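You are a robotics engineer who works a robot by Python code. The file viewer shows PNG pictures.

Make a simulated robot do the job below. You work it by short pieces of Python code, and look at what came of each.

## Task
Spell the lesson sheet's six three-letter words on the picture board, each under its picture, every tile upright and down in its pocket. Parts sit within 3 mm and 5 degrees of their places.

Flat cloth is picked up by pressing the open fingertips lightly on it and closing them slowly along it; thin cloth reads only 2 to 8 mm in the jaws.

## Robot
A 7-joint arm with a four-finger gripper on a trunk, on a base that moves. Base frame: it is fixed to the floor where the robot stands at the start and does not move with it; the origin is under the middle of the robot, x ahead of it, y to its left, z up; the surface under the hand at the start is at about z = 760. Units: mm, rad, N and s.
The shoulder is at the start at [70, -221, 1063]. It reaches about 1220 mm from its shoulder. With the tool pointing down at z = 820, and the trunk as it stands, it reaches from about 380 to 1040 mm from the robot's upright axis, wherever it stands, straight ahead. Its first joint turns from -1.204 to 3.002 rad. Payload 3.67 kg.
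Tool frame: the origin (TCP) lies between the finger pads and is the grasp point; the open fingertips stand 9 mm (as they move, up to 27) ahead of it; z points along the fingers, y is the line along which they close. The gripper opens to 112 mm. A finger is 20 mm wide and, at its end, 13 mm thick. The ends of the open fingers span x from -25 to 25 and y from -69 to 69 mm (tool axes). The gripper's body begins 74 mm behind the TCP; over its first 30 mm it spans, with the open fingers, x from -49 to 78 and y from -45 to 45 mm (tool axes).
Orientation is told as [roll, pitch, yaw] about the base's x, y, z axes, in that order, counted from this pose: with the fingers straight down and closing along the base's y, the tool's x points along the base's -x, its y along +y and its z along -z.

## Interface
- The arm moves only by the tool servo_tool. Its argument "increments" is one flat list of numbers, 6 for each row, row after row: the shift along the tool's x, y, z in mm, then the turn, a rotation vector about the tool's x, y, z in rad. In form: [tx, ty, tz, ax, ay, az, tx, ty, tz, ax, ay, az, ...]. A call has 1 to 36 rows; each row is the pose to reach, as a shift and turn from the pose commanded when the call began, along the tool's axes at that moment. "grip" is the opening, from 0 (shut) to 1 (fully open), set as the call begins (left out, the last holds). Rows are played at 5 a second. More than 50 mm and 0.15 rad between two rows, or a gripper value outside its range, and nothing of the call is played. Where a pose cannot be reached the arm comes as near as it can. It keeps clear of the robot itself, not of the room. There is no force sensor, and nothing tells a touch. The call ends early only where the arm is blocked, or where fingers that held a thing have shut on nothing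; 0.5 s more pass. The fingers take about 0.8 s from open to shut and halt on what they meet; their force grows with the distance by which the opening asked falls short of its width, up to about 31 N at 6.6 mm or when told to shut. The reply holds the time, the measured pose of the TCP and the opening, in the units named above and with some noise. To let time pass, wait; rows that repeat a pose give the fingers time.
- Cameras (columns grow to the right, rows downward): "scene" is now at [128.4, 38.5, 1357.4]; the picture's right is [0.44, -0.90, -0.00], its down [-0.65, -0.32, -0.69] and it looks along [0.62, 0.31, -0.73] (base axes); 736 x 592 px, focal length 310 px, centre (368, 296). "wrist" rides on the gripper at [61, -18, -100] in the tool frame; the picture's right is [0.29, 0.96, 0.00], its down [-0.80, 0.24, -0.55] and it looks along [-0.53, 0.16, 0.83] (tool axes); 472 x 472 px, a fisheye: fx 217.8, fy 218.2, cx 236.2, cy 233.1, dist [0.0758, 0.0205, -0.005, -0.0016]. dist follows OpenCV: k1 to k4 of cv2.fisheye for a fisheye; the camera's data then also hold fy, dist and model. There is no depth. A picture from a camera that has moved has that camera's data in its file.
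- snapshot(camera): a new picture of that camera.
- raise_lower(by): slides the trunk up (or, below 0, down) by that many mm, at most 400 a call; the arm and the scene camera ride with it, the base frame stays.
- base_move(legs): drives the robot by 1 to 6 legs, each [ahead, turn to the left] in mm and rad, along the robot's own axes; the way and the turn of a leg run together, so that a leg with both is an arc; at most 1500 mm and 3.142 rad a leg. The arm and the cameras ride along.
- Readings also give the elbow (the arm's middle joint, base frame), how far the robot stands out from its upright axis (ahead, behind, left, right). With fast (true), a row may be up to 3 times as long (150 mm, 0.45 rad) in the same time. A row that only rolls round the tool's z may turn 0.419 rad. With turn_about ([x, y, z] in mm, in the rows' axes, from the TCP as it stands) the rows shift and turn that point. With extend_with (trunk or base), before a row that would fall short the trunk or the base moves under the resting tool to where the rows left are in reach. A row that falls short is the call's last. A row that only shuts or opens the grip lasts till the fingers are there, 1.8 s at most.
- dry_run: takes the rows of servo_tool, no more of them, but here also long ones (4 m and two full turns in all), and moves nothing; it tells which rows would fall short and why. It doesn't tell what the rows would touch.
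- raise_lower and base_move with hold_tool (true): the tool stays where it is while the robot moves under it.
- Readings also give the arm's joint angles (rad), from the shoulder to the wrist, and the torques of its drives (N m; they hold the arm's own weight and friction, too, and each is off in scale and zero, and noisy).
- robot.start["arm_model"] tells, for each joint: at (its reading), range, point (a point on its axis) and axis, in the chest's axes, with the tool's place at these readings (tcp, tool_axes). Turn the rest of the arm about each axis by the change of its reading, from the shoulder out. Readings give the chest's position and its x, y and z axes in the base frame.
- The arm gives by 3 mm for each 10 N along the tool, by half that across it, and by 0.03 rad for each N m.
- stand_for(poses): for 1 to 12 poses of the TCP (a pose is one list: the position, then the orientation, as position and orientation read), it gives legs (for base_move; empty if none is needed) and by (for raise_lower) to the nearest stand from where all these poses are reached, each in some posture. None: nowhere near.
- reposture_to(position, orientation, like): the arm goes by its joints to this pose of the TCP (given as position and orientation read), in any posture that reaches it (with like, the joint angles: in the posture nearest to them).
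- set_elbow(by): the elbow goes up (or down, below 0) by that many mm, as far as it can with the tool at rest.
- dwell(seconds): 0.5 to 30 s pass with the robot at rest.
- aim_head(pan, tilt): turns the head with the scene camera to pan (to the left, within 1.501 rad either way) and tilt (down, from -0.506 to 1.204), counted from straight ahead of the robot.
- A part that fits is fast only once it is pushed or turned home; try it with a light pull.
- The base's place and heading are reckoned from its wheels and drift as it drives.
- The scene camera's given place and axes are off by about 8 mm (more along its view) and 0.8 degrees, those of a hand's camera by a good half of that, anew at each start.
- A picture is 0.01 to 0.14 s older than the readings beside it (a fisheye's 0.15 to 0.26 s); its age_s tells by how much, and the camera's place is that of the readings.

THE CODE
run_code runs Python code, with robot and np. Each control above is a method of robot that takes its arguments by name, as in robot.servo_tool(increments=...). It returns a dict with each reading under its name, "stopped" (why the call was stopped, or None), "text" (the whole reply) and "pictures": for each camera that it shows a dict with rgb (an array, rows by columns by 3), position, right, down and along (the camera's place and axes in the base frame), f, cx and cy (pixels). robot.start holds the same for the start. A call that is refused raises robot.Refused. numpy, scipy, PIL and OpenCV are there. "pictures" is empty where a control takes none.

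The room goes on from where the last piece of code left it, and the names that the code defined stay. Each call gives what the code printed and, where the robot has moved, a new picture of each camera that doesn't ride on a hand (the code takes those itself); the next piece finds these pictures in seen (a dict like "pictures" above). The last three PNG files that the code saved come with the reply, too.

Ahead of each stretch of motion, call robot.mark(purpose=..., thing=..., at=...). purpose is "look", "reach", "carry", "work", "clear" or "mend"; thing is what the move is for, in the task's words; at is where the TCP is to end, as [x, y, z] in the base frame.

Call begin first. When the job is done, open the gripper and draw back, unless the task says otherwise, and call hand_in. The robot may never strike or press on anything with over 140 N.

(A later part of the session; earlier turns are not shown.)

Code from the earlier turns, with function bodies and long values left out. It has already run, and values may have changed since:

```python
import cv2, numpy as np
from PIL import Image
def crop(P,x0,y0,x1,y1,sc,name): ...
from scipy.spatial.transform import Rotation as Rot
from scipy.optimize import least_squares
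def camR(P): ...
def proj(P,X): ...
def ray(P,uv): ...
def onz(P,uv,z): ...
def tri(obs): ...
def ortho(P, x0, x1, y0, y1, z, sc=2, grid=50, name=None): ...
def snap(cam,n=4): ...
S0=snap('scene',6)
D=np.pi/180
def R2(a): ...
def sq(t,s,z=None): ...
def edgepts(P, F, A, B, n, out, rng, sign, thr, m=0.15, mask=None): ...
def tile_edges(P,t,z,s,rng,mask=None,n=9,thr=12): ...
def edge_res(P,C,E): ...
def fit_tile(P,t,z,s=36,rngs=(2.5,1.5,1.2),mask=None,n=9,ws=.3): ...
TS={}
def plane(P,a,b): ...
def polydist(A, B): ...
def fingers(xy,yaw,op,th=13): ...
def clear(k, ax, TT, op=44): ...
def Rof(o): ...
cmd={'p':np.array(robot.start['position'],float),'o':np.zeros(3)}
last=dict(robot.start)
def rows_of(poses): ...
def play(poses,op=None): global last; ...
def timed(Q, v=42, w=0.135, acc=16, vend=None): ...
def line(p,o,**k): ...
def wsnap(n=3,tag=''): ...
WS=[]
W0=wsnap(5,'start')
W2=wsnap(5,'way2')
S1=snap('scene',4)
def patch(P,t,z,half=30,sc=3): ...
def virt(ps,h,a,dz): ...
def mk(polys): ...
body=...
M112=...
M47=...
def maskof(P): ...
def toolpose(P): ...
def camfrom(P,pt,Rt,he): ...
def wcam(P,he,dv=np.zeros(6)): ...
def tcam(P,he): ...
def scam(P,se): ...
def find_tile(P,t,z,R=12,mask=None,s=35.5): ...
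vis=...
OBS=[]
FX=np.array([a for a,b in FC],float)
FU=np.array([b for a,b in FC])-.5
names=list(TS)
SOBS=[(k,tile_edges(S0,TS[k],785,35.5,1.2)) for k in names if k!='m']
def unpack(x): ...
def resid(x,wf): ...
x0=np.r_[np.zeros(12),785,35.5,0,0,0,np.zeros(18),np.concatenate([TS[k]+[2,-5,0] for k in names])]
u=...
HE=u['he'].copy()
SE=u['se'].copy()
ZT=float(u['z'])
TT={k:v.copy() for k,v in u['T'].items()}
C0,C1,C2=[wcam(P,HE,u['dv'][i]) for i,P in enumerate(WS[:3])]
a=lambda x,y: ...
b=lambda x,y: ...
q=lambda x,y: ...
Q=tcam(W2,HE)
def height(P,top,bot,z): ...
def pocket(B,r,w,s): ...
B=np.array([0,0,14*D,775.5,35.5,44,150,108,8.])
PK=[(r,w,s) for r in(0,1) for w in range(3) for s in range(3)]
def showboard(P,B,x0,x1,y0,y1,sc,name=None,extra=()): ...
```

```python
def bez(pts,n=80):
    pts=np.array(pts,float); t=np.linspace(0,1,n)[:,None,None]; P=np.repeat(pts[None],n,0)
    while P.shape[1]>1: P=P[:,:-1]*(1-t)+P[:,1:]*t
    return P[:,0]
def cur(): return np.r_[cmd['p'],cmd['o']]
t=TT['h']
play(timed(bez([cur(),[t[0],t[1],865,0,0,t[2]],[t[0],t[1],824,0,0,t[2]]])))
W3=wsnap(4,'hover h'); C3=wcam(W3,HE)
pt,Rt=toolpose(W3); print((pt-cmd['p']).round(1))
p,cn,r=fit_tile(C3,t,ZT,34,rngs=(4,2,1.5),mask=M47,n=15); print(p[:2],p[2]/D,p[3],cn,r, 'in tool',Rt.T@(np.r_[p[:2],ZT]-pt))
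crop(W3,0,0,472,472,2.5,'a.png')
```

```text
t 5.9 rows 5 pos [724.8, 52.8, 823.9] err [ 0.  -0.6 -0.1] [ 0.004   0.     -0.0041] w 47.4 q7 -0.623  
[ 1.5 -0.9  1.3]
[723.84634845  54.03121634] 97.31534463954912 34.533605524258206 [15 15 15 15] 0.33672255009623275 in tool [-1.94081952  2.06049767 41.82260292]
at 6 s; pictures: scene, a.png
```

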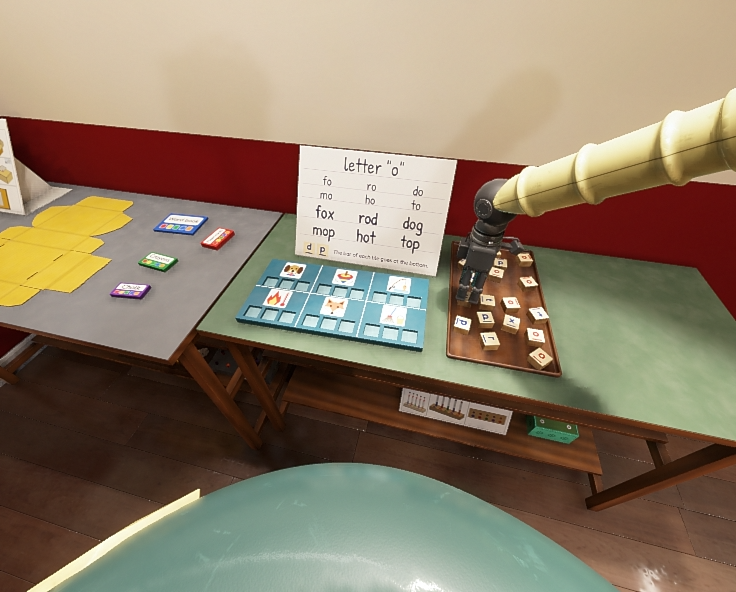

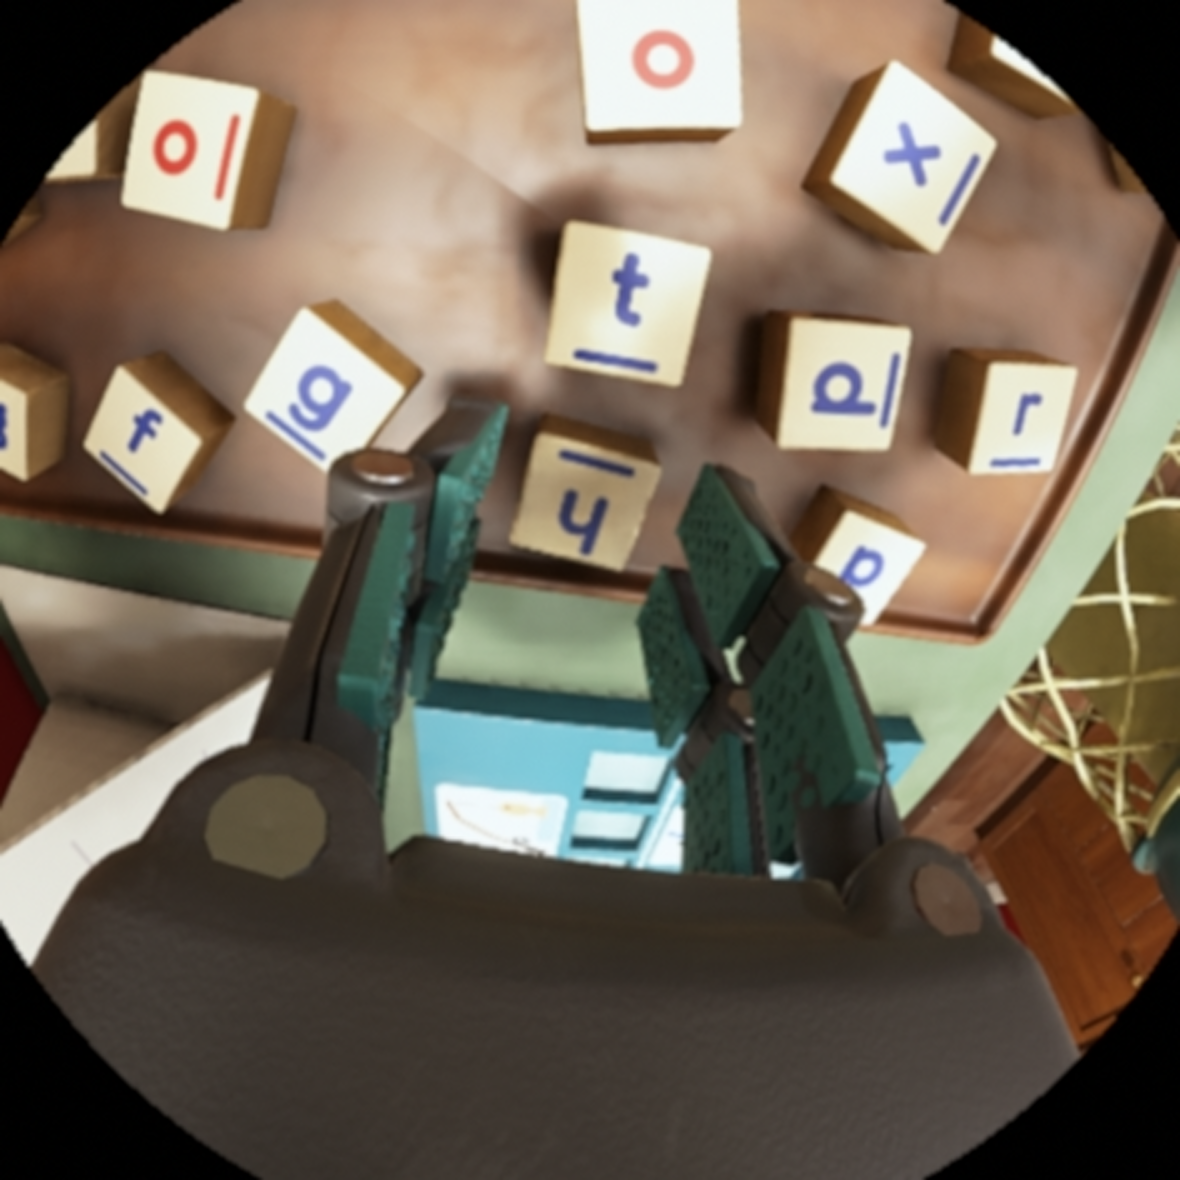

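```python
def lin(P,ch): return 255*(P['rgb'][...,ch].astype(float)/255)**2.2
def tile_edges(P,t,z,s,rng,mask=None,n=9,thr=5):
    F=(lin(P,1)+lin(P,2))/2; C=sq(t,s,z); E=[]
    for i in range(4):
        A,B_=C[i],C[(i+1)%4]; o=(A+B_)/2-C.mean(0); o/=np.linalg.norm(o)
        e=edgepts(P,F,A,B_,n,o,rng,1,thr,mask=mask); E.append(np.c_[e,np.full(len(e),i)])
    return np.vstack(E)
vis[3]=['h','t1','p2','r','x','g','f','o4','o3','p1']
OBS=[]
for i,ks in vis.items():
    C=wcam(WS[i],HE)
    for k in ks:
        p,cn,r=fit_tile(C,TT[k],ZT,34,rngs=(3,2,1.5),mask=maskof(WS[i]))
        OBS.append((i,k,tile_edges(C,p[:3],ZT,p[3],1.2,maskof(WS[i]))))
SOBS=[(k,tile_edges(S0,TS[k],785,35.5,1.2)) for k in names if k!='m']
NV=4
def unpack(x):
    m=17+6*NV
    return dict(he=x[:6],se=x[6:12],z=x[12],s=x[13],bw=x[14],bs=x[15],fz=x[16],dv=x[17:m].reshape(NV,6),T={k:x[m+3*i:m+3+3*i] for i,k in enumerate(names)},intr=x[-3:])
def resid(x,wf,si):
    u=unpack(x); he=np.r_[u['he'],u['intr']]; C=[wcam(P,he,u['dv'][i]) for i,P in enumerate(WS[:NV])]; Sc=scam(S0,u['se']); r=[]
    for i,k,E in OBS: r.append((edge_res(C[i],sq(u['T'][k],u['s'],u['z']),E)-u['bw'])/.3)
    for k,E in SOBS: r.append((edge_res(Sc,sq(u['T'][k],u['s'],u['z']),E)-u['bs'])/.6)
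    r+=[u['he']/[3,3,4,.008,.008,.008],u['se']/[6,6,6,.01,.01,.01],(u['dv']/[.7,.7,.7,.002,.002,.002]).ravel(),[u['bw']/.3,u['bs']/.3,u['fz']/.4],u['intr']/np.array([.01,2,2])/si]
    r.append(((proj(tcam(W0,he),FX+[0,0,u['fz']])-FU)*wf).ravel())
    return np.concatenate(r)
x0=np.r_[HE,SE,ZT,34,0,0,0,np.zeros(6*NV),np.concatenate([TT[k] for k in names]),0,0,0]
for si in (1,.01):
    o=least_squares(resid,x0,args=(1.5,si),loss='soft_l1',x_scale='jac'); u=unpack(o.x); sd=np.sqrt(np.diag(np.linalg.inv(o.jac.T@o.jac)))
    np.set_printoptions(suppress=True,linewidth=160)
    print(si,'cost',o.cost.round(1),{k:np.round(v,4) for k,v in u.items() if k!='T'},'sd',sd[:6].round(4),sd[12:14].round(2))
    pt,Rt=toolpose(W3); dv=u['dv'][3]; print('h in tool',(Rot.from_rotvec(dv[3:]).as_matrix()@Rt).T@(np.r_[u['T']['h'][:2],u['z']]-pt-dv[:3]),u['T']['h'])
C3=wcam(W3,u['he'],u['dv'][3])
print([height(C3,q(*a_),q(*b_),u['z'])[1:] for a_,b_ in [((262,88),(298,108)),((229,230),(267,227)),((831,178),(802,186)),((782,449),(756,421)),((972,473),(934,432)),((405,393),(424,372)),((203,440),(237,417))]])
```

```text
1 cost 211.3 {'he': array([-0.164 ,  1.1839,  6.1362,  0.0022, -0.0037, -0.0072]), 'se': array([ 1.6138, -0.0745, -6.4583, -0.003 , -0.0051, -0.0058]), 'z': np.float64(784.4779), 's': np.float64(33.2958), 'bw': np.float64(0.1327), 'bs': np.float64(0.2356), 'fz': np.float64(-0.0533), 'dv': array([[ 0.4501, -0.5939,  0.1908,  0.0014, -0.0023,  0.0007],
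       [-0.9505,  0.8959,  0.182 , -0.0013,  0.0005,  0.0002],
       [-0.0228, -0.3855,  0.2248,  0.0005, -0.    , -0.0009],
       [ 0.1937,  0.2554, -0.7585, -0.0009, -0.0006, -0.    ]]), 'intr': array([ 0.0013, -1.7558, -0.1503])} sd [0.3215 0.351  0.5919 0.003  0.0038 0.0023] [1.05 0.12]
h in tool [-0.9167787   1.83858865 40.07237284] [724.41019562  53.26329302   1.69261992]
0.01 cost 213.2 {'he': array([-0.1484,  1.3951,  6.2614,  0.0031, -0.01  , -0.0071]), 'se': array([ 2.064 , -0.1672, -6.8437, -0.0029, -0.0051, -0.0049]), 'z': np.float64(784.594), 's': np.float64(33.2751), 'bw': np.float64(0.1354), 'bs': np.float64(0.2364), 'fz': np.float64(-0.054), 'dv': array([[ 0.5188, -0.5271,  0.2147,  0.0021, -0.0018,  0.0022],
       [-1.0357,  0.9968,  0.2077, -0.001 ,  0.0009,  0.0002],
       [-0.111 , -0.428 ,  0.1666,  0.0006, -0.0001, -0.0014],
       [ 0.263 ,  0.2267, -0.7292, -0.0007, -0.001 , -0.0005]]), 'intr': array([ 0.    , -0.0008,  0.    ])} sd [0.2834 0.3322 0.5256 0.0015 0.002  0.0023] [1.04 0.12]
h in tool [-0.87286637  1.77360067 39.98486779] [724.56776976  53.20924994   1.69255808]
[(array([19.4]), array([ 0.7, -1.5])), (array([18.8]), array([0., 1.])), (array([18.7]), array([-0.1, -0.4])), (array([25.]), array([-0.,  0.])), (array([26.5]), array([-2.7,  4. ])), (array([21.2]), array([0.9, 1.1])), (array([19.5]), array([0.4, 0.6]))]
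at 6 s; pictures: none, as the robot has not moved
```

```python
HE=u['he'].copy();SE=u['se'].copy();ZT=float(u['z']);TT={k:v.copy() for k,v in u['T'].items()}; SZ=33.5
p=cmd['p']+Rof(cmd['o'])@[-0.7,1.4,22.5]
play(line(p,cmd['o'],v=14,acc=8))
play([(cmd['p'],cmd['o'])],op=29)
W4=wsnap(4,'grip h'); crop(W4,130,110,370,350,5,'a.png')
print(last['joint torques'])
```

```text
t 7.0 rows 4 pos [723.6, 53.3, 801.3] err [ 0.3 -0.6 -0.2] [ 0.004  -0.001  -0.0051] w 47.4 q7 -0.613  
t 8.3 rows 1 pos [722.9, 52.8, 801.0] err [-0.4 -1.1 -0.5] [0.003  0.001  0.0049] w 34.0 q7 -0.62  
[43.9, 6.74, 12.74, -9.23, -0.26, 0.3, 0.04]
at 8 s; pictures: scene, a.png
```

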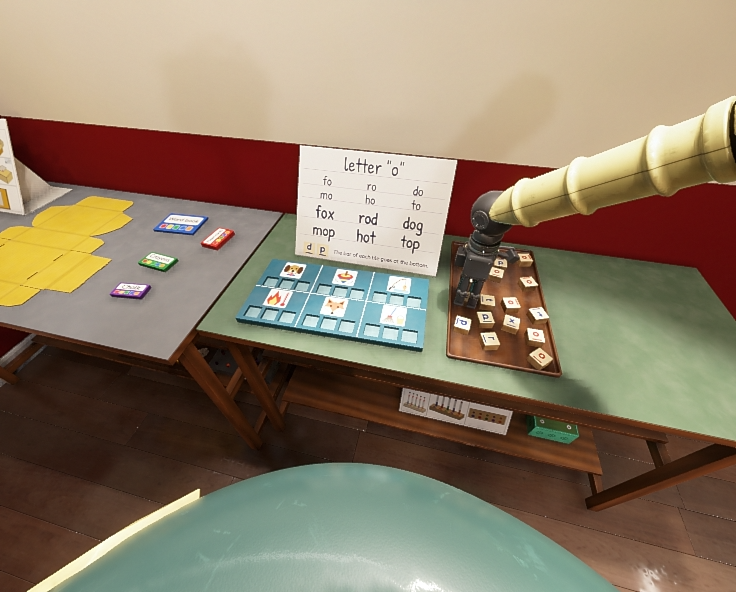

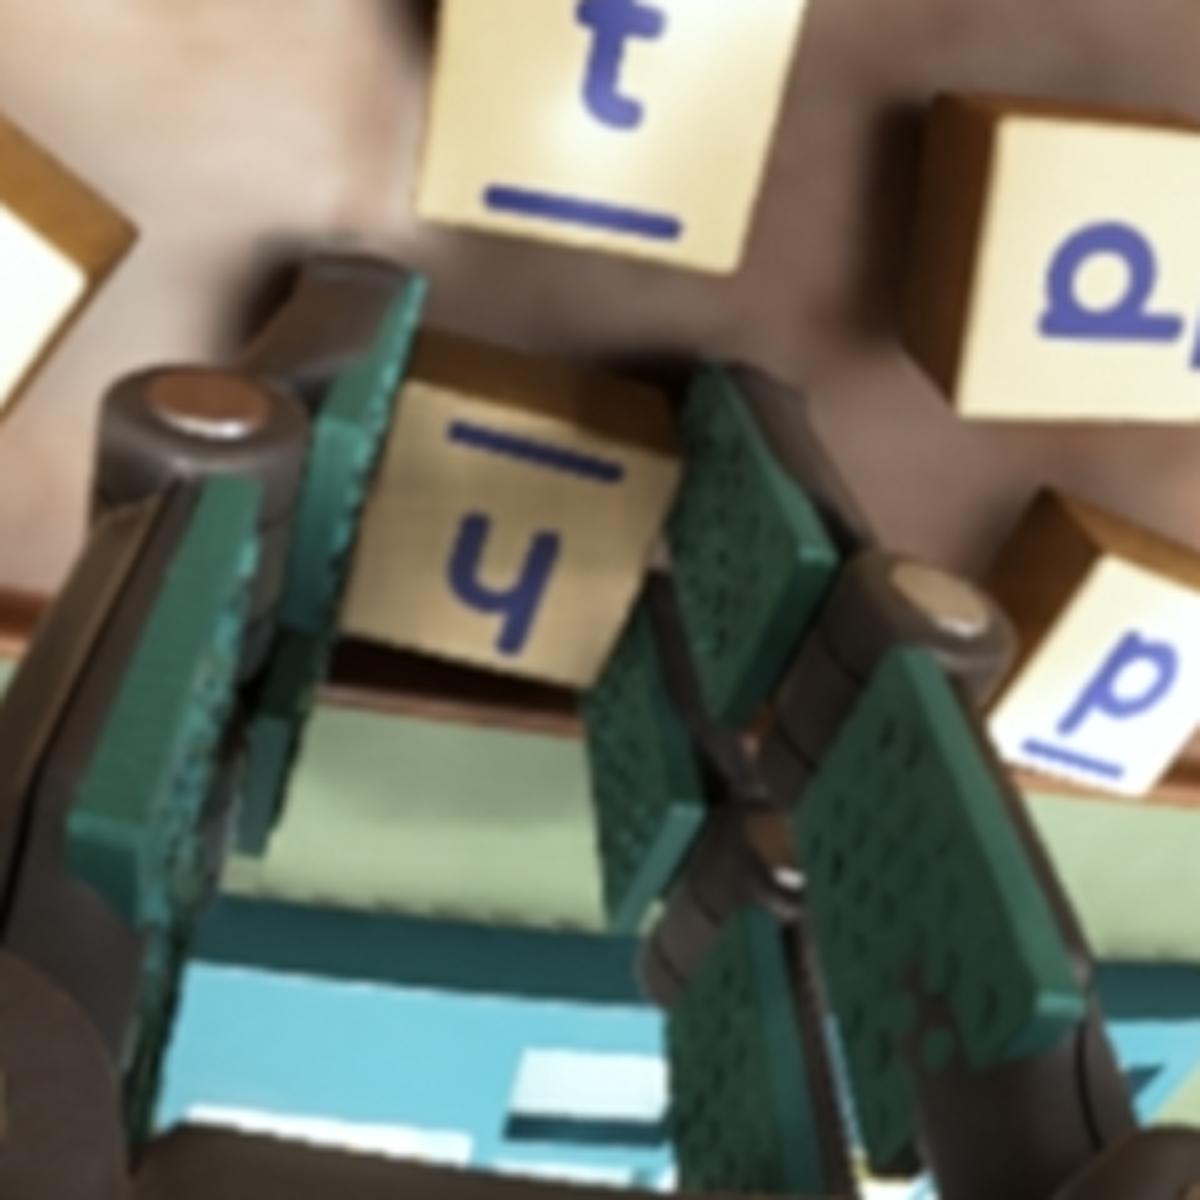

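```python
Q=tcam(W4,HE)
c=lambda x,y:np.array([130+x/5-.5,110+y/5-.5])
for z in(26,26.5,27): print(z,onz(Q,np.array([c(432,272),c(704,358)]),z).round(1)[:,:2].tolist())
for z in(16.5,17.5,18.5): print(z,fit_tile(Q,[0,0,0],z,34,rngs=(3,2,1.5),n=15,ws=.01))
robot.mark(purpose='carry',thing='tile h',at=[450,513,805])
c0=cur()
play(timed(bez([c0,c0+[0,0,40,0,0,0],c0+[0,0,75,0,0,0],[668,120,875,0,0,55*D]])))
r=robot.base_move(legs=[[0,25*D]]); print(r['text'])
r=robot.aim_head(pan=-0.08,tilt=0.75); last=r; print(r['text'])
W5=wsnap(4,'after turn'); crop(W5,0,0,472,472,2.5,'a.png')
```

```text
26 [[25.5, -16.1], [24.7, 16.7]]
26.5 [[25.4, -16.1], [24.5, 16.9]]
27 [[25.3, -16.1], [24.4, 17.0]]
16.5 (array([-1.21962292,  0.39187774,  0.0278409 , 32.86769349]), array([15, 14, 15, 12]), np.float64(0.4894099112811502))
17.5 (array([-1.78274391,  0.54595434,  0.02784417, 33.1658301 ]), array([15, 14, 15, 12]), np.float64(0.4892951679180683))
18.5 (array([-2.34446267,  0.70357952,  0.02776755, 33.46230976]), array([15, 14, 15, 12]), np.float64(0.4906501107296665))
t 10.4 rows 9 pos [667.6, 120.2, 875.1] err [-0.4  0.2  0.1] [-0.003   0.      0.0001] w 34.0 q7 0.082  
clock: 12.1
position: [552.0, 394.3, 875.0]
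orientation: [-0.002, 0.0, 1.403]
width: 34.0
joint angles: [2.346, -0.024, 0.702, 1.777, -0.668, -0.812, 0.082]
joint torques: [38.48, 11.72, 10.08, -10.65, -0.22, 0.32, -0.04]
elbow: [497.5, 32.8, 1408.3]
trunk travel left (down, up): [-511.0, 329.0]
robot x, y, heading: [-2.9, 0.3, 0.442]
stands out: [732.0, 280.0, 300.0, 300.0]
chest position: [1.4, -0.8, 1062.2]
chest axes: [[0.9041, 0.4274, -0.0001], [-0.4274, 0.9041, 0.0006], [0.0004, -0.0005, 1.0]]
head pan, tilt: [0.459, 0.812]
clock: 13.5
position: [551.7, 394.5, 876.1]
orientation: [-0.003, 0.001, 1.401]
width: 34.0
joint angles: [2.344, -0.026, 0.702, 1.773, -0.668, -0.813, 0.082]
joint torques: [38.62, 11.94, 8.79, -11.24, -0.3, 0.26, 0.04]
elbow: [494.4, 30.8, 1406.6]
trunk travel left (down, up): [-511.0, 329.0]
robot x, y, heading: [-2.9, 0.3, 0.441]
stands out: [732.0, 280.0, 300.0, 300.0]
chest position: [1.2, -0.3, 1062.2]
chest axes: [[0.9047, 0.4261, -0.0002], [-0.4261, 0.9047, 0.0001], [0.0002, 0.0, 1.0]]
head pan, tilt: [-0.082, 0.752]
at 13 s; pictures: scene, a.png
```

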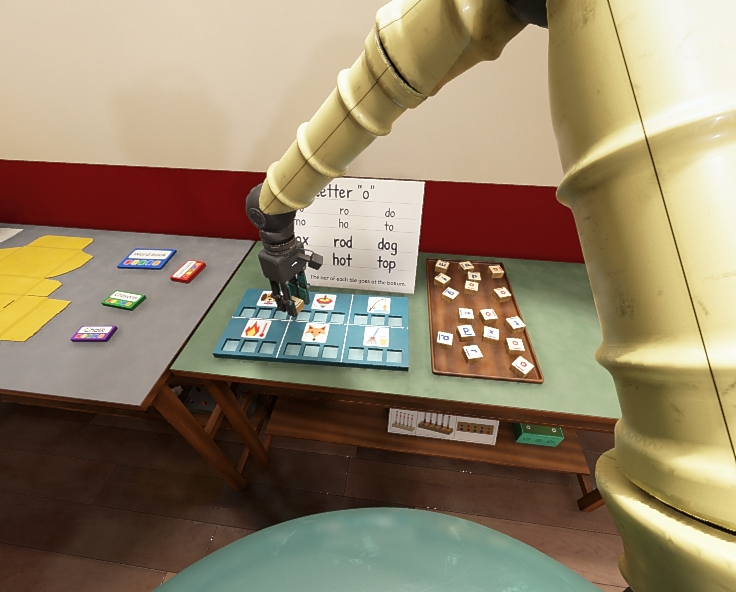

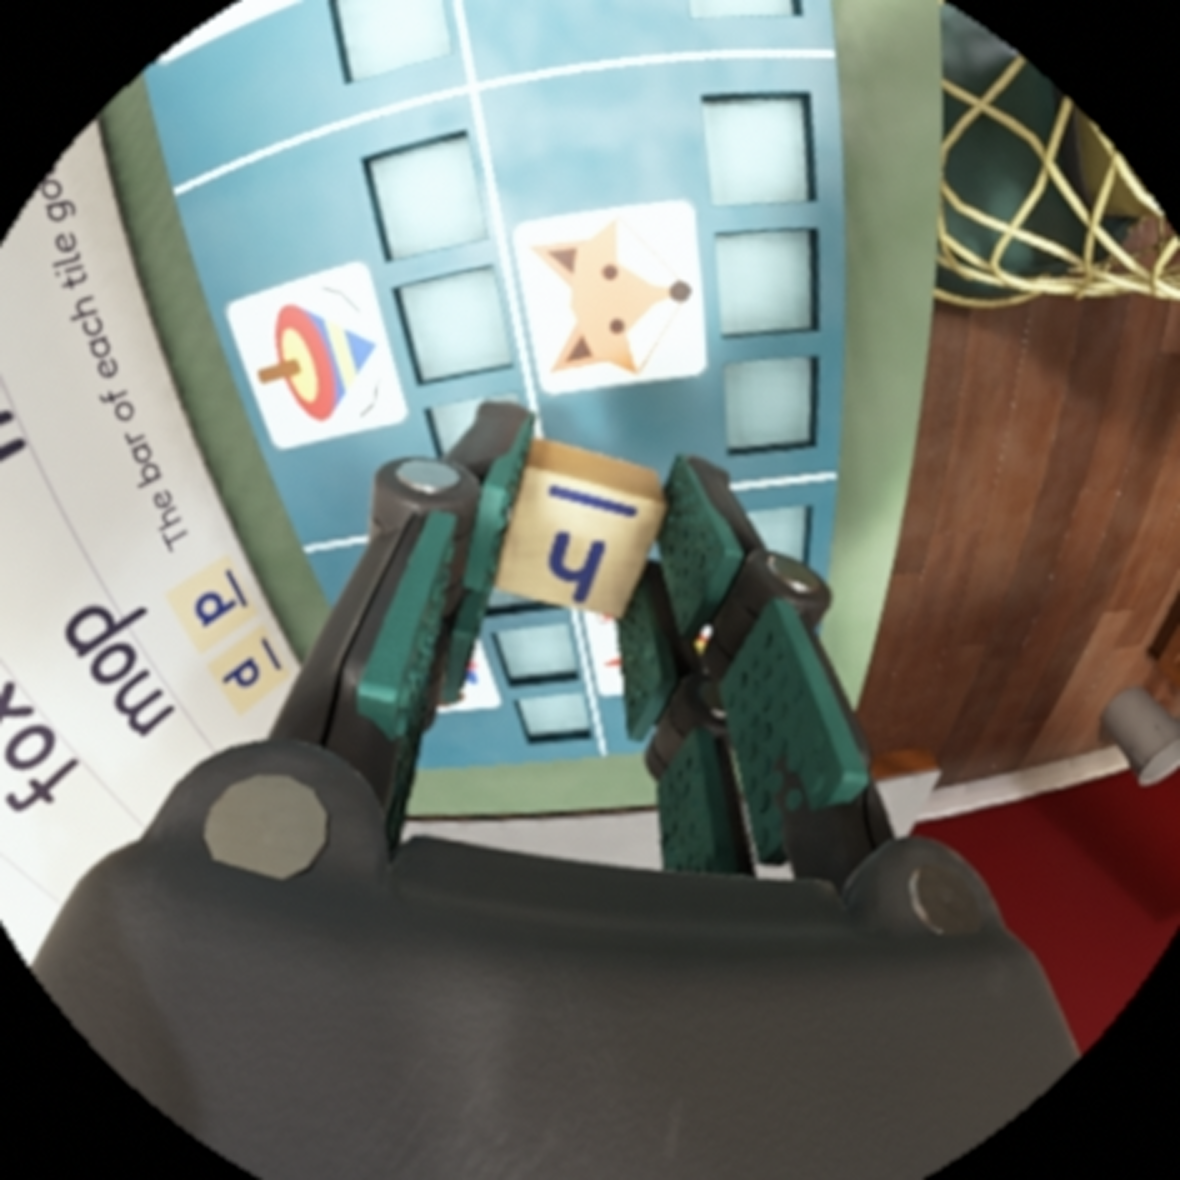

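```python
cmd['p']=np.array([551.9,394.4,875.]);cmd['o']=np.array([0,0,55*D+0.4415])
M34=mk([body,[(538,412),(520,400),(480,402),(445,455),(380,460),(365,540),(265,745),(405,850),(440,720),(465,700),(495,595),(615,625),(625,740),(645,750),(660,880),(905,850),(850,700),(815,640),(835,590),(800,552),(760,548),(728,470),(680,452),(665,475),(655,462),(540,432)]])
def maskof(P): return P['mask'] if 'mask' in P else (M112 if P['w']>100 else M47 if P['w']>45.5 else M34 if P['w']<36 else M43)
M43=mk([body,[(522,408),(455,392),(410,452),(335,455),(325,540),(245,745),(395,850),(420,715),(447,697),(485,575),(515,450)],[(692,457),(665,530),(665,562),(650,565),(622,620),(637,740),(660,780),(668,880),(905,850),(870,710),(845,640),(865,600),(825,560),(790,555),(750,475)]])
def bortho(C,B,u0,u1,v0,v1,sc,z=None):
    us=u1-(np.arange(int((u1-u0)*sc))+.5)/sc; vs=v1-(np.arange(int((v1-v0)*sc))+.5)/sc; U,V=np.meshgrid(us,vs,indexing='ij')
    XY=np.stack([U,V],-1)@R2(B[2]).T+B[:2]; uv=proj(C,np.dstack([XY,np.full_like(U,B[3] if z is None else z)])).astype(np.float32)
    return cv2.remap(np.ascontiguousarray(C['rgb']),uv[...,0],uv[...,1],cv2.INTER_CUBIC)
B[3]=776
C5=wcam(W5,HE); im=bortho(C5,B,-95,155,-130,130,4.5)
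for uu in range(-90,151,10):
    cv2.putText(im,str(uu),(2,int((155-uu)*4.5)+4),0,.4,(255,0,0),1)
    for vv in range(-120,121,10): cv2.circle(im,(int((130-vv)*4.5),int((155-uu)*4.5)),1,(255,0,0),-1)
for vv in range(-120,121,20): cv2.putText(im,str(vv),(int((130-vv)*4.5)-10,12),0,.4,(255,0,0),1)
Image.fromarray(im).save('a.png')
ims=[]
for P in(W4,W5):
    im=patch(tcam(P,HE),np.array([0,0,0.]),17.5,32,10); cv2.rectangle(im,(150,150),(490,490),(255,0,0),1); ims.append(im)
Image.fromarray(np.hstack(ims)).save('b.png')
```

```text
at 13 s; pictures: a.png, b.png
```

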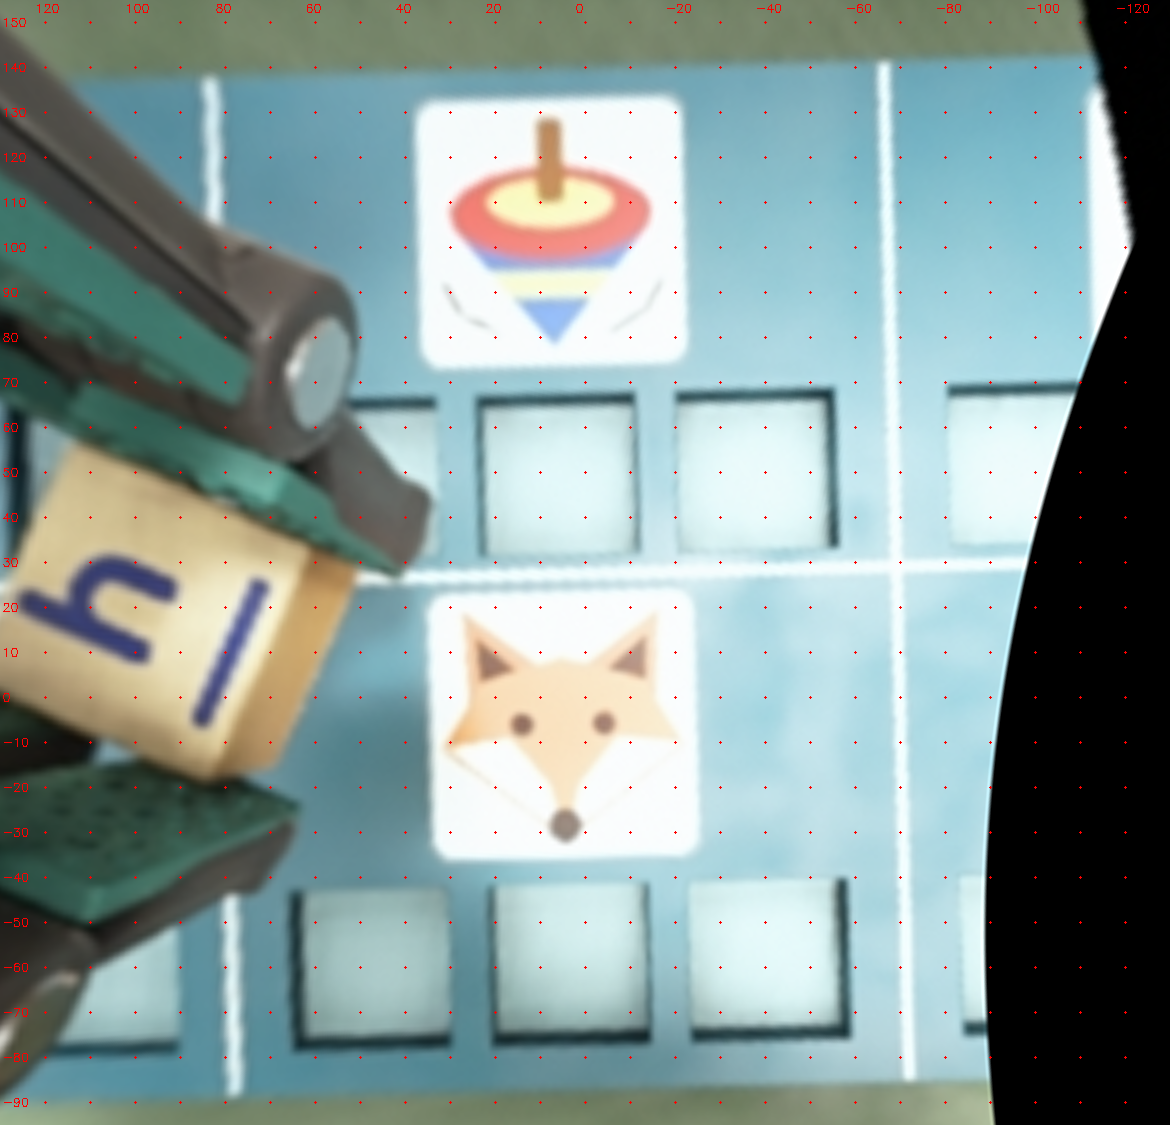

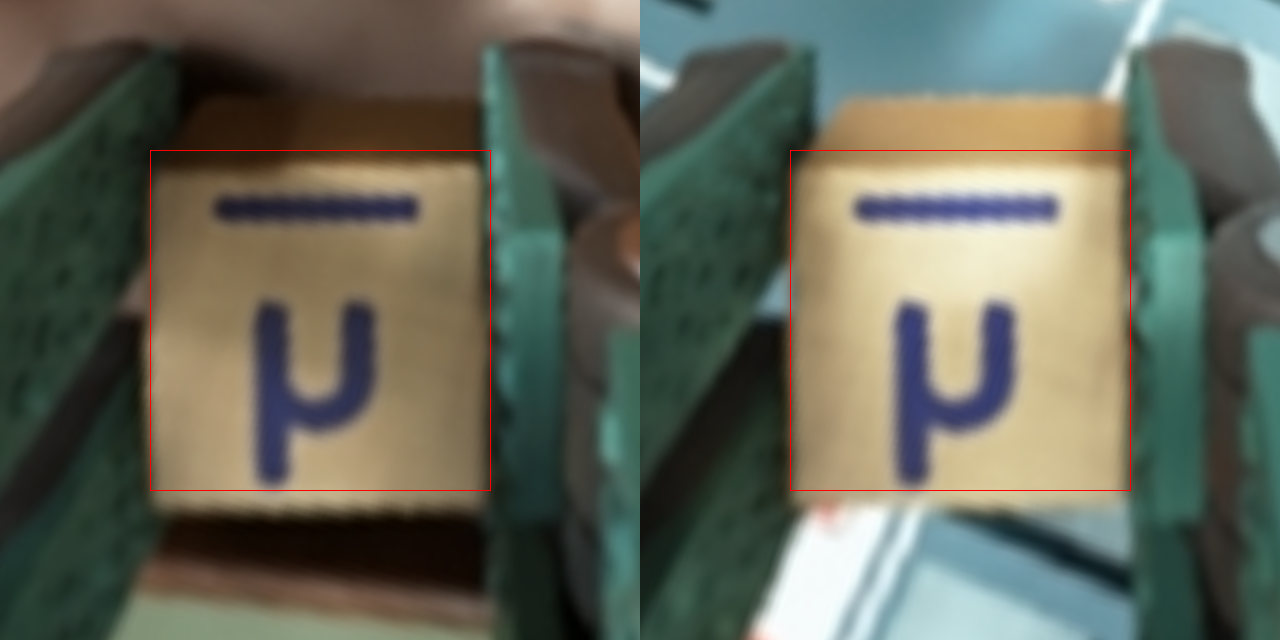

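```python
# geometry G: pocket size, pitch, cell, row, depth, card size, card du, line u, line w
G=np.array([35.6,44,150,108,8,59,54,32,2.5])
def puv(k,G): return np.array([(0.5-k[0])*G[3],(1-k[1])*G[2]+(1-k[2])*G[1]])
def feats(G):
    Fs=[] # (class,key,A,B,out)
    for k in PK:
        c_=puv(k,G); C=sq(np.r_[c_,0],G[0],0.)
        for i in range(4):
            A,Bq=C[i],C[(i+1)%4]; o=((A+Bq)/2-C.mean(0))/(G[0]/2); Fs.append(('rim',k,A,Bq,o)); Fs.append(('floor',k,A-[0,0,G[4]],Bq-[0,0,G[4]],o))
        if k[2]==1:
            C=sq(np.r_[c_+[G[6],0],0],G[5],0.)
            for i in range(4): A,Bq=C[i],C[(i+1)%4]; Fs.append(('card',k,A,Bq,((A+Bq)/2-C.mean(0))/(G[5]/2)))
    for s in(1,-1):
        for v in(G[2]/2,-G[2]/2):
            for u0,u1 in((-85,-20),(-30,35),(30,95),(85,148)): Fs.append(('line',None,np.array([u0,v+s*G[8]/2,0]),np.array([u1,v+s*G[8]/2,0]),np.array([0,s,0.])))
        for v0 in(-225,-120,-75,30,75,180): Fs.append(('line',None,np.array([G[7]+s*G[8]/2,v0,0]),np.array([G[7]+s*G[8]/2,v0+45,0]),np.array([s,0,0.])))
    return Fs
def RB(B): return Rot.from_euler('z',B[2]).as_matrix()
def b2w(B,X): return X@RB(B).T+np.r_[B[:2],B[3]]
FILLED={}
CLS=['wall','hid','floor','card','line']
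def board_obs(C,B,G,rng,filled=None):
    filled=C.get('filled',[]) if filled is None else filled
    m=maskof(C).astype(np.uint8).copy()
    for k in filled:
        c_=np.r_[puv(k,G),0]; X=b2w(B,np.vstack([sq(c_,37,0.),sq(c_,37,13.)])); cv2.fillConvexPoly(m,cv2.convexHull(np.round(proj(C,X)).astype(np.int32)),1)
    m=m>0; Fb=lin(C,2); Fr=lin(C,0); Fc=200*(Fr+2)/(Fb+2); O=[]; Rb=RB(B)
    for j,(cl,k,A,Bq,o) in enumerate(feats(G)):
        if cl in('rim','floor') and k in filled: continue
        A,Bq,o=b2w(B,A),b2w(B,Bq),Rb@o; mid=(A+Bq)/2; d=mid-C['position']
        if d@C['along']<.3*np.linalg.norm(d) or np.hypot(*d[:2])>1.5*abs(d[2]): continue
        L=np.linalg.norm(proj(C,A)-proj(C,Bq)); n=int(np.clip(L/4,4,12))
        wall=(d@o)/abs(d[2])*G[4]; tg=proj(C,mid+(Bq-A)*.01)-proj(C,mid); tg/=np.linalg.norm(tg); dd=proj(C,mid+o)-proj(C,mid); wpx=wall*abs(dd[0]*tg[1]-dd[1]*tg[0])
        if cl=='rim':
            if wpx>2.6: e=edgepts(C,Fb,A,Bq,n,o,rng,-1,4,mask=m);c_=0
            elif wpx<-1: e=edgepts(C,Fr,A,Bq,n,o,min(rng,2.5),1,3,mask=m);c_=1
            else: continue
        elif cl=='floor':
            if wpx<2.6: continue
            e=edgepts(C,Fb,A,Bq,n,o,rng,1,4,m=.25,mask=m);c_=2
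        else: e=edgepts(C,Fr,A,Bq,n,o,rng,1,6,mask=m);c_=CLS.index(cl)
        if len(e): O.append(np.c_[e,np.full(len(e),j),np.full(len(e),c_)])
    return np.vstack(O)
def featarr(G): Fs=feats(G); return np.array([f[2] for f in Fs]),np.array([f[3] for f in Fs])
def board_res(C,B,FA,O):
    j=O[:,6].astype(int); X=FA[0][j]+(FA[1][j]-FA[0][j])*O[:,4:5]
    return ((O[:,:2]-proj(C,b2w(B,X)))*O[:,2:4]).sum(1)
Bold=B.copy()
B=Bold.copy(); B[:2]+=R2(B[2])@[-5,5]; B[2]+=1.2*D
for rng in(4,2,1.5):
    O=board_obs(C5,B,G,rng)
    def f(x):
        Bx=np.r_[x[:4],B[4:]]; Gx=x[6:15]; C=wcam(W5,HE,np.r_[0,0,0,x[4:6],0])
        return np.r_[(board_res(C,Bx,featarr(Gx),O)-x[15:][O[:,7].astype(int)])/.3,(x[3]-776.3)/1,x[4:6]/.003,x[15:]/.15,(Gx-G)/3]
    o=least_squares(f,np.r_[B[:4],0,0,G,np.zeros(5)],loss='soft_l1',x_scale='jac'); B[:4]=o.x[:4]; G=o.x[6:15].copy()
    print(len(O),np.bincount(O[:,7].astype(int)),o.x.round(3),np.sqrt(np.mean(o.fun**2))*.3)
print([np.std(o.fun[:len(O)][O[:,7]==i]).round(2)*.3 for i in range(5)])
```

```text
563 [ 87 113  80 111 172] [549.238 345.758   0.268 776.314   0.001  -0.003  35.095  44.427 149.321 109.357   7.997  58.975  53.416  32.098   2.142   0.204   0.174  -0.394   0.049
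   0.343] 0.3085095276141511
574 [ 89 114  81 116 174] [549.204 345.759   0.268 776.298   0.001  -0.003  35.101  44.407 149.323 109.354   7.961  59.029  53.41   32.101   2.134   0.211   0.167  -0.4     0.014
   0.347] 0.16222125359742579
577 [ 89 114  81 118 175] [549.204 345.759   0.268 776.298   0.001  -0.003  35.1    44.406 149.323 109.356   7.974  59.054  53.412  32.103   2.13    0.209   0.168  -0.393  -0.001
   0.348] 0.1612401046557885
[np.float64(0.138), np.float64(0.23099999999999998), np.float64(0.108), np.float64(0.126), np.float64(0.138)]
at 13 s; pictures: none, as the robot has not moved
```

```python
G[:5]=[35.4,44.4,149.2,109.4,8]
def pk(k): return np.r_[b2w(B,np.r_[puv(k,G),0])[:2],B[2]]
TH=20.
def hand_fit(P,z0,x0=0,verbose=False,sz=.5):
    # held tile in the tool frame: x,y,yaw,ztop
    Q=tcam(P,HE); r_,g_,b_=lin(P,0),lin(P,1),lin(P,2); p=np.array([x0,.3,0,z0])
    def segs(p):
        Ct=sq(p[:3],34,p[3]);Cb=sq(p[:3],34,p[3]+TH)
        return [(Ct[0],Ct[1]),(Ct[2],Ct[3]),(Ct[3],Ct[0]),(Ct[1],Ct[2]),(Cb[0],Cb[1])]
    outs=np.array([[1,0,0],[-1,0,0],[0,1,0],[0,-1,0],[1,0,0.]]); Fs=[b_,r_-b_,r_,r_,r_-b_]
    for rng in(3.5,2,1.5):
        E=[edgepts(Q,F,A,Bq,17,o,rng,1,.7,m=.1) for (A,Bq),o,F in zip(segs(p),outs,Fs)]
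        def rr(p): return [((e[:,:2]-proj(Q,A+(Bq-A)*e[:,4:5]))*e[:,2:4]).sum(1) for (A,Bq),e in zip(segs(p),E)]
        o=least_squares(lambda p:np.r_[np.concatenate([r*w for r,w in zip(rr(p),[1,1,1,.3,1])])/.5,(p[3]-z0)/sz*3],p,loss='soft_l1'); p=o.x
    if verbose: print([(len(r),np.median(r).round(2),r.std().round(2)) for r in rr(p)])
    return p
for P in(W4,W5): p=hand_fit(P,17.5,-1.5,True); print(p.round(3))
H=p
k=(1,0,0); t=pk(k); tgt=np.r_[t[:2]-(Rof([0,0,t[2]])@np.r_[H[:2],0])[:2],B[3]+H[3]+TH+5]; print(tgt,t[2]/D)
robot.mark(purpose='carry',thing='tile h',at=[float(tgt[0]),float(tgt[1]),806.])
e=np.r_[tgt,0,0,t[2]]
play(timed(bez([cur(),e+[0,0,55,0,0,0],e+[0,0,40,0,0,0],e])))
W6=wsnap(4,'hover pocket'); crop(W6,0,0,472,472,2.5,'a.png')
def rel_fit(P,verbose=True,rngs=(4,2,1.5)):
    # true tool pose in the board-anchored frame
    dv=np.zeros(6); FA=featarr(G)
    for rng in rngs:
        O=board_obs(wcam(P,HE,dv),B,G,rng); wt=np.array([1,.6,1,1,1])[O[:,7].astype(int)]
        f=lambda x:np.r_[(board_res(wcam(P,HE,x[:6]),B,FA,O)-x[6:][O[:,7].astype(int)])/.3*wt,x[:3]/3,x[3:6]/.005,(x[6:]-[.05,0,-.4,0,.3])/.1]
        o=least_squares(f,np.r_[dv,np.zeros(5)],loss='cauchy',x_scale='jac'); dv=o.x[:6]
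    if verbose: print('board fit',np.bincount(O[:,7].astype(int),minlength=5),'dv',dv[:3].round(2),dv[3:].round(4),'bias',o.x[6:].round(2),'mad',(np.median(np.abs(o.fun[:len(O)]))*.3).round(2))
    pt,Rt=toolpose(P); P['dv']=dv; P['O']=O
    return pt+dv[:3],Rot.from_rotvec(dv[3:]).as_matrix()@Rt
def offset(P,k,H):
    pt,Rt=rel_fit(P); H=hand_fit(P,H[3],H[0]); t=pk(k)
    bot=pt+Rt@np.r_[H[:2],H[3]+TH]; ax=Rt@np.r_[np.cos(H[2]),np.sin(H[2]),0]; dy=(t[2]-np.arctan2(ax[1],ax[0])+np.pi/4)%(np.pi/2)-np.pi/4
    tl=Rot.from_matrix(Rt@Rof(P['co']).T).as_rotvec()
    print('held',H.round(3),'need xy',(t[:2]-bot[:2]).round(2),'yaw',round(dy,4),'bottom over board',round(bot[2]-B[3],2),'| true-cmd',(pt-P['cp']).round(2),tl.round(4))
    return t[:2]-bot[:2],dy,bot[2]-B[3],H,tl
off=offset(W6,k,H)
```

```text
[(17, np.float64(-0.12), np.float64(0.67)), (17, np.float64(-0.17), np.float64(0.19)), (17, np.float64(-0.1), np.float64(0.42)), (14, np.float64(-1.41), np.float64(0.3)), (6, np.float64(0.15), np.float64(0.32))]
[-2.084  0.041  0.009 18.052]
[(17, np.float64(-0.21), np.float64(0.19)), (16, np.float64(-0.23), np.float64(0.42)), (17, np.float64(-0.02), np.float64(0.6)), (9, np.float64(-1.59), np.float64(0.4)), (17, np.float64(0.17), np.float64(0.08))]
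[-1.868 -0.391  0.009 17.591]
[443.22568071 517.80875841 818.88863707] 15.375154169410536
t 17.4 rows 12 pos [442.5, 517.3, 819.2] err [-0.7 -0.5  0.3] [ 0.004  -0.001   0.0027] w 34.0 q7 1.518  
board fit [ 71  76  71  33 114] dv [-1.84  4.68  1.12] [-0.0019 -0.0001  0.0002] bias [-0.07  0.44 -0.63 -0.12  0.41] mad 0.1
held [-1.852 -0.33   0.001 17.603] need xy [ 1.77 -2.62] yaw -0.0026 bottom over board 5.46 | true-cmd [-1.66  2.45  0.47] [0.0027 0.002  0.0038]
at 17 s; pictures: scene, a.png
```

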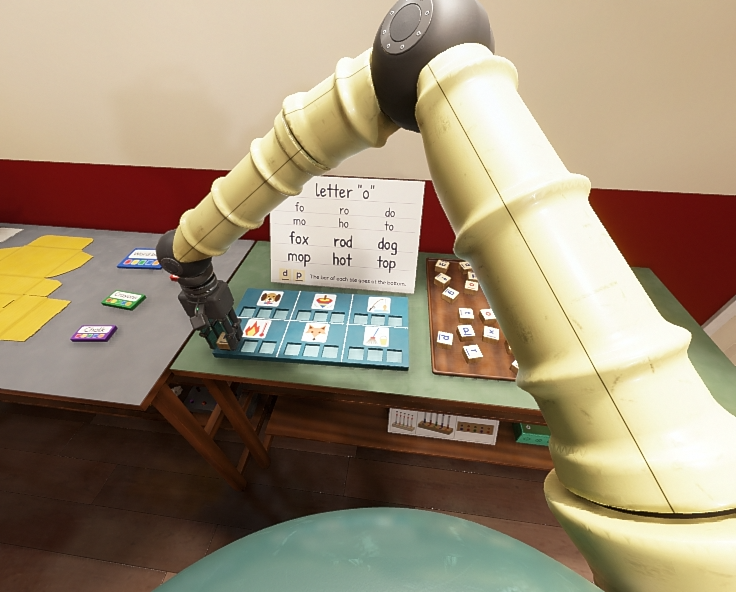

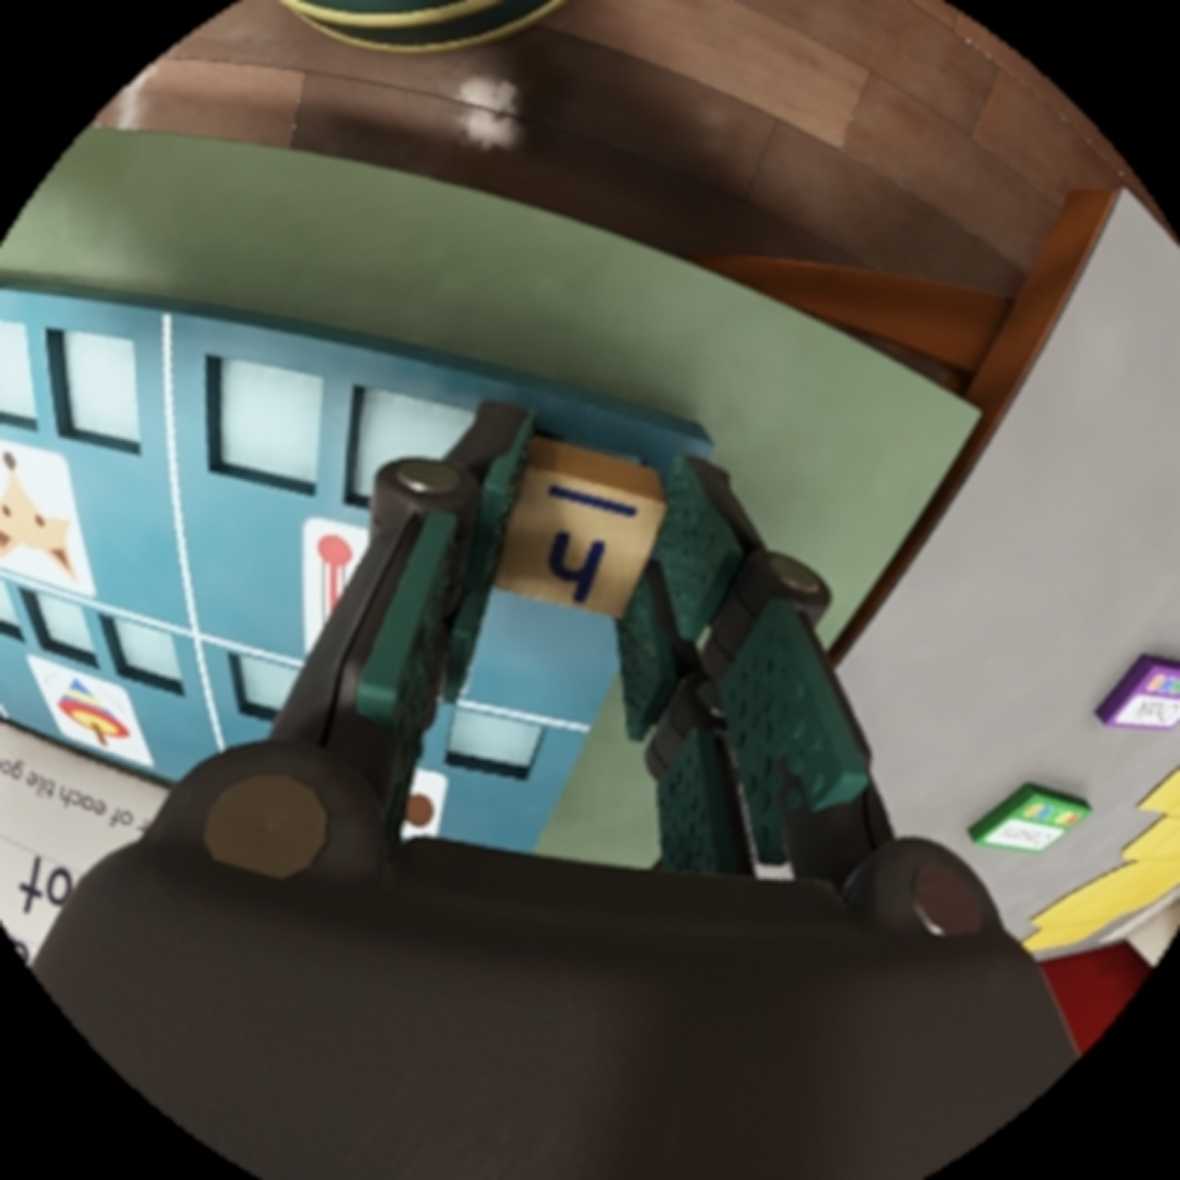

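```python
# bar geometry from tiles lying in the tray
def bar_of(C,t,z,flip=False):
    sc=8; im=patch(C,t,z,20,sc).astype(float); F=(im[...,0]/255)**2.2; g=-((np.arange(320)+.5)/sc-20)
    rows=(g<-9.6)&(g>-15.8); cols=np.abs(g)<13.5; S=F[np.ix_(rows,cols)]; gu=g[rows];gv=g[cols]
    pu=S[:,np.abs(gv)<8].mean(1); du=np.gradient(pu); u0,u1=gu[du.argmin()],gu[du.argmax()]
    pv=S[np.abs(gu-(u0+u1)/2)<.7].mean(0); dv=np.gradient(pv); v0,v1=gv[dv.argmin()],gv[dv.argmax()]
    return np.round([(u0+u1)/2,u0-u1,(v0+v1)/2,v0-v1],2)
for P,ks in((W3,['t1','h','x','o4','r']),(W2,['t1','x','o3'])):
    C=wcam(P,HE)
    for kk in ks:
        p,_,_=fit_tile(C,TT[kk],ZT,34,rngs=(3,2,1.5),n=15,ws=.01); print(kk,p[3].round(2),bar_of(C,p[:3],ZT))
_feats=feats
def feats(G):
    Fs=_feats(G); un,uf,vs=G[9:12]
    for v0 in np.arange(-225,225,45):
        Fs.append(('outer',None,np.array([un,v0,0.]),np.array([un,v0+45,0]),np.array([-1,0,0.]))); Fs.append(('outer',None,np.array([uf,v0,0.]),np.array([uf,v0+45,0]),np.array([1,0,0.])))
    for u0 in np.arange(-80,140,45):
        for s in(1,-1): Fs.append(('outer',None,np.array([u0,s*vs,0.]),np.array([u0+45,s*vs,0]),np.array([0,s,0.])))
    return Fs
G=np.r_[G[:9],-82,145,227]; CLS=['wall','hid','floor','card','line','outer']
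def board_obs(C,B,G,rng,filled=None):
    filled=C.get('filled',[]) if filled is None else filled
    m=maskof(C).astype(np.uint8).copy()
    for k in filled:
        c_=np.r_[puv(k,G),0]; X=b2w(B,np.vstack([sq(c_,37,0.),sq(c_,37,13.)])); cv2.fillConvexPoly(m,cv2.convexHull(np.round(proj(C,X)).astype(np.int32)),1)
    m=m>0; Fb=lin(C,2); Fr=lin(C,0); O=[]; Rb=RB(B)
    for j,(cl,k,A,Bq,o) in enumerate(feats(G)):
        if cl in('rim','floor') and k in filled: continue
        A,Bq,o=b2w(B,A),b2w(B,Bq),Rb@o; mid=(A+Bq)/2; d=mid-C['position']
        if d@C['along']<.3*np.linalg.norm(d) or np.hypot(*d[:2])>1.5*abs(d[2]): continue
        L=np.linalg.norm(proj(C,A)-proj(C,Bq)); n=int(np.clip(L/4,4,12))
        wall=(d@o)/abs(d[2])*G[4]; tg=proj(C,mid+(Bq-A)*.01)-proj(C,mid); tg/=np.linalg.norm(tg); dd=proj(C,mid+o)-proj(C,mid); wpx=wall*abs(dd[0]*tg[1]-dd[1]*tg[0])
        if cl=='rim':
            if wpx>2.6: e=edgepts(C,Fb,A,Bq,n,o,rng,-1,3,mask=m);c_=0
            elif wpx<-1: e=edgepts(C,Fr,A,Bq,n,o,min(rng,2.5),1,3,mask=m);c_=1
            else: continue
        elif cl=='floor':
            if wpx<2.6: continue
            e=edgepts(C,Fb,A,Bq,n,o,rng,1,4,m=.25,mask=m);c_=2
        else: e=edgepts(C,Fb if cl=='outer' else Fr,A,Bq,n,o,rng,1,3 if cl=='outer' else 6,mask=m);c_=CLS.index(cl)
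        if len(e): O.append(np.c_[e,np.full(len(e),j),np.full(len(e),c_)])
    return np.vstack(O)
WT=np.array([1,.6,1,1,1,.8])
def joint(Ps,she=(.3,.3,.5,.003,.003,.002),quiet=False):
    for P in Ps: P['O']=board_obs(wcam(P,HE,P['dv']),B,G,2.5)
    n=len(Ps)
    def f(x):
        he=x[:6];Gx=x[6:18];FA=featarr(Gx); r=[(he-HE)/she,(Gx-G)/np.r_[2,2,.05,[2]*9],((proj(tcam(W0,he),FX)-FU)*1.5).ravel()]
        for i,P in enumerate(Ps):
            y=x[18+12*i:30+12*i]; O=P['O']; c_=O[:,7].astype(int)
            r+=[(board_res(wcam(P,he,y[:6]),B,FA,O)-y[6:][c_])/.3*WT[c_],y[:3]/3,y[3:6]/.002,y[6:]/.1]
        return np.concatenate(r)
    o=least_squares(f,np.r_[HE,G,np.concatenate([np.r_[P['dv'],np.zeros(6)] for P in Ps])],loss='soft_l1',x_scale='jac',max_nfev=15)
    print('he',o.x[:6].round(4),'G',o.x[6:18].round(2)); print(o.x[18:].reshape(n,12).round(3)); return o.x
W5['dv']=np.r_[0,0,0,.001,-.003,0]
X=joint([W5,W6]); G=X[6:18].copy(); X=joint([W5,W6])
def overlay(P,H=None,name='a.png',box=(40,90,400,360),sc=3.5,k=None):
    C=wcam(P,HE,P['dv']); im=cv2.resize(np.ascontiguousarray(P['rgb'][box[1]:box[3],box[0]:box[2]]),None,fx=sc,fy=sc,interpolation=cv2.INTER_CUBIC)
    def dr(C,A,Bq,col):
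        X=A+(Bq-A)*np.linspace(0,1,6)[:,None]
        if ((X-C['position'])@C['along']).min()<5: return
        cv2.polylines(im,[np.round(((proj(C,X)-box[:2]+.5)*sc-.5)*16).astype(np.int32)],False,col,1,cv2.LINE_AA,4)
    for cl,kk,A,Bq,o in feats(G):
        if cl in('rim','outer','card'): dr(C,b2w(B,A),b2w(B,Bq),(255,0,0))
    if H is not None:
        Q=tcam(P,HE)
        for z in(H[3],H[3]+TH):
            Cq=sq(H[:3],34,z)
            for i in range(4): dr(Q,Cq[i],Cq[(i+1)%4],(0,255,0))
    if name: Image.fromarray(im).save(name)
    return im
G=X[6:18].copy(); overlay(W6,off[3]);
```

```text
t1 33.41 [-13.44   2.75  -0.06  21.  ]
h 33.62 [-12.88   3.12  -0.31  20.75]
x 33.75 [-13.69   2.75  -0.38  20.62]
o4 33.62 [-12.56   2.     0.06  20.  ]
r 33.73 [-13.44   2.5   -0.94  20.5 ]
t1 33.61 [-13.19   2.75  -0.12  20.38]
x 33.49 [-13.12   2.62  -0.25  20.12]
o3 33.7 [-13.25   1.88  -0.19  19.5 ]
he [-0.1419  1.5709  6.2673  0.0024 -0.0086 -0.0067] G [ 35.38  44.35 149.2  109.21   8.48  58.96  53.36  32.05   2.06 -82.2  144.73 226.89]
[[ 0.042  0.152 -0.168  0.001 -0.001  0.     0.07  -0.019 -0.32   0.015  0.388 -0.421]
 [-1.442  4.701  0.928 -0.001  0.001 -0.    -0.05   0.363 -0.312 -0.052  0.426  0.12 ]]
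he [-0.1429  1.5711  6.2663  0.0024 -0.0086 -0.0067] G [ 35.38  44.35 149.2  109.21   8.47  58.96  53.36  32.05   2.06 -82.2  144.73 226.89]
[[ 0.044  0.15  -0.172  0.001 -0.001  0.     0.07  -0.018 -0.331  0.015  0.387 -0.419]
 [-1.436  4.704  0.932 -0.001  0.001 -0.    -0.05   0.355 -0.317 -0.053  0.426  0.123]]
at 17 s; pictures: a.png
```

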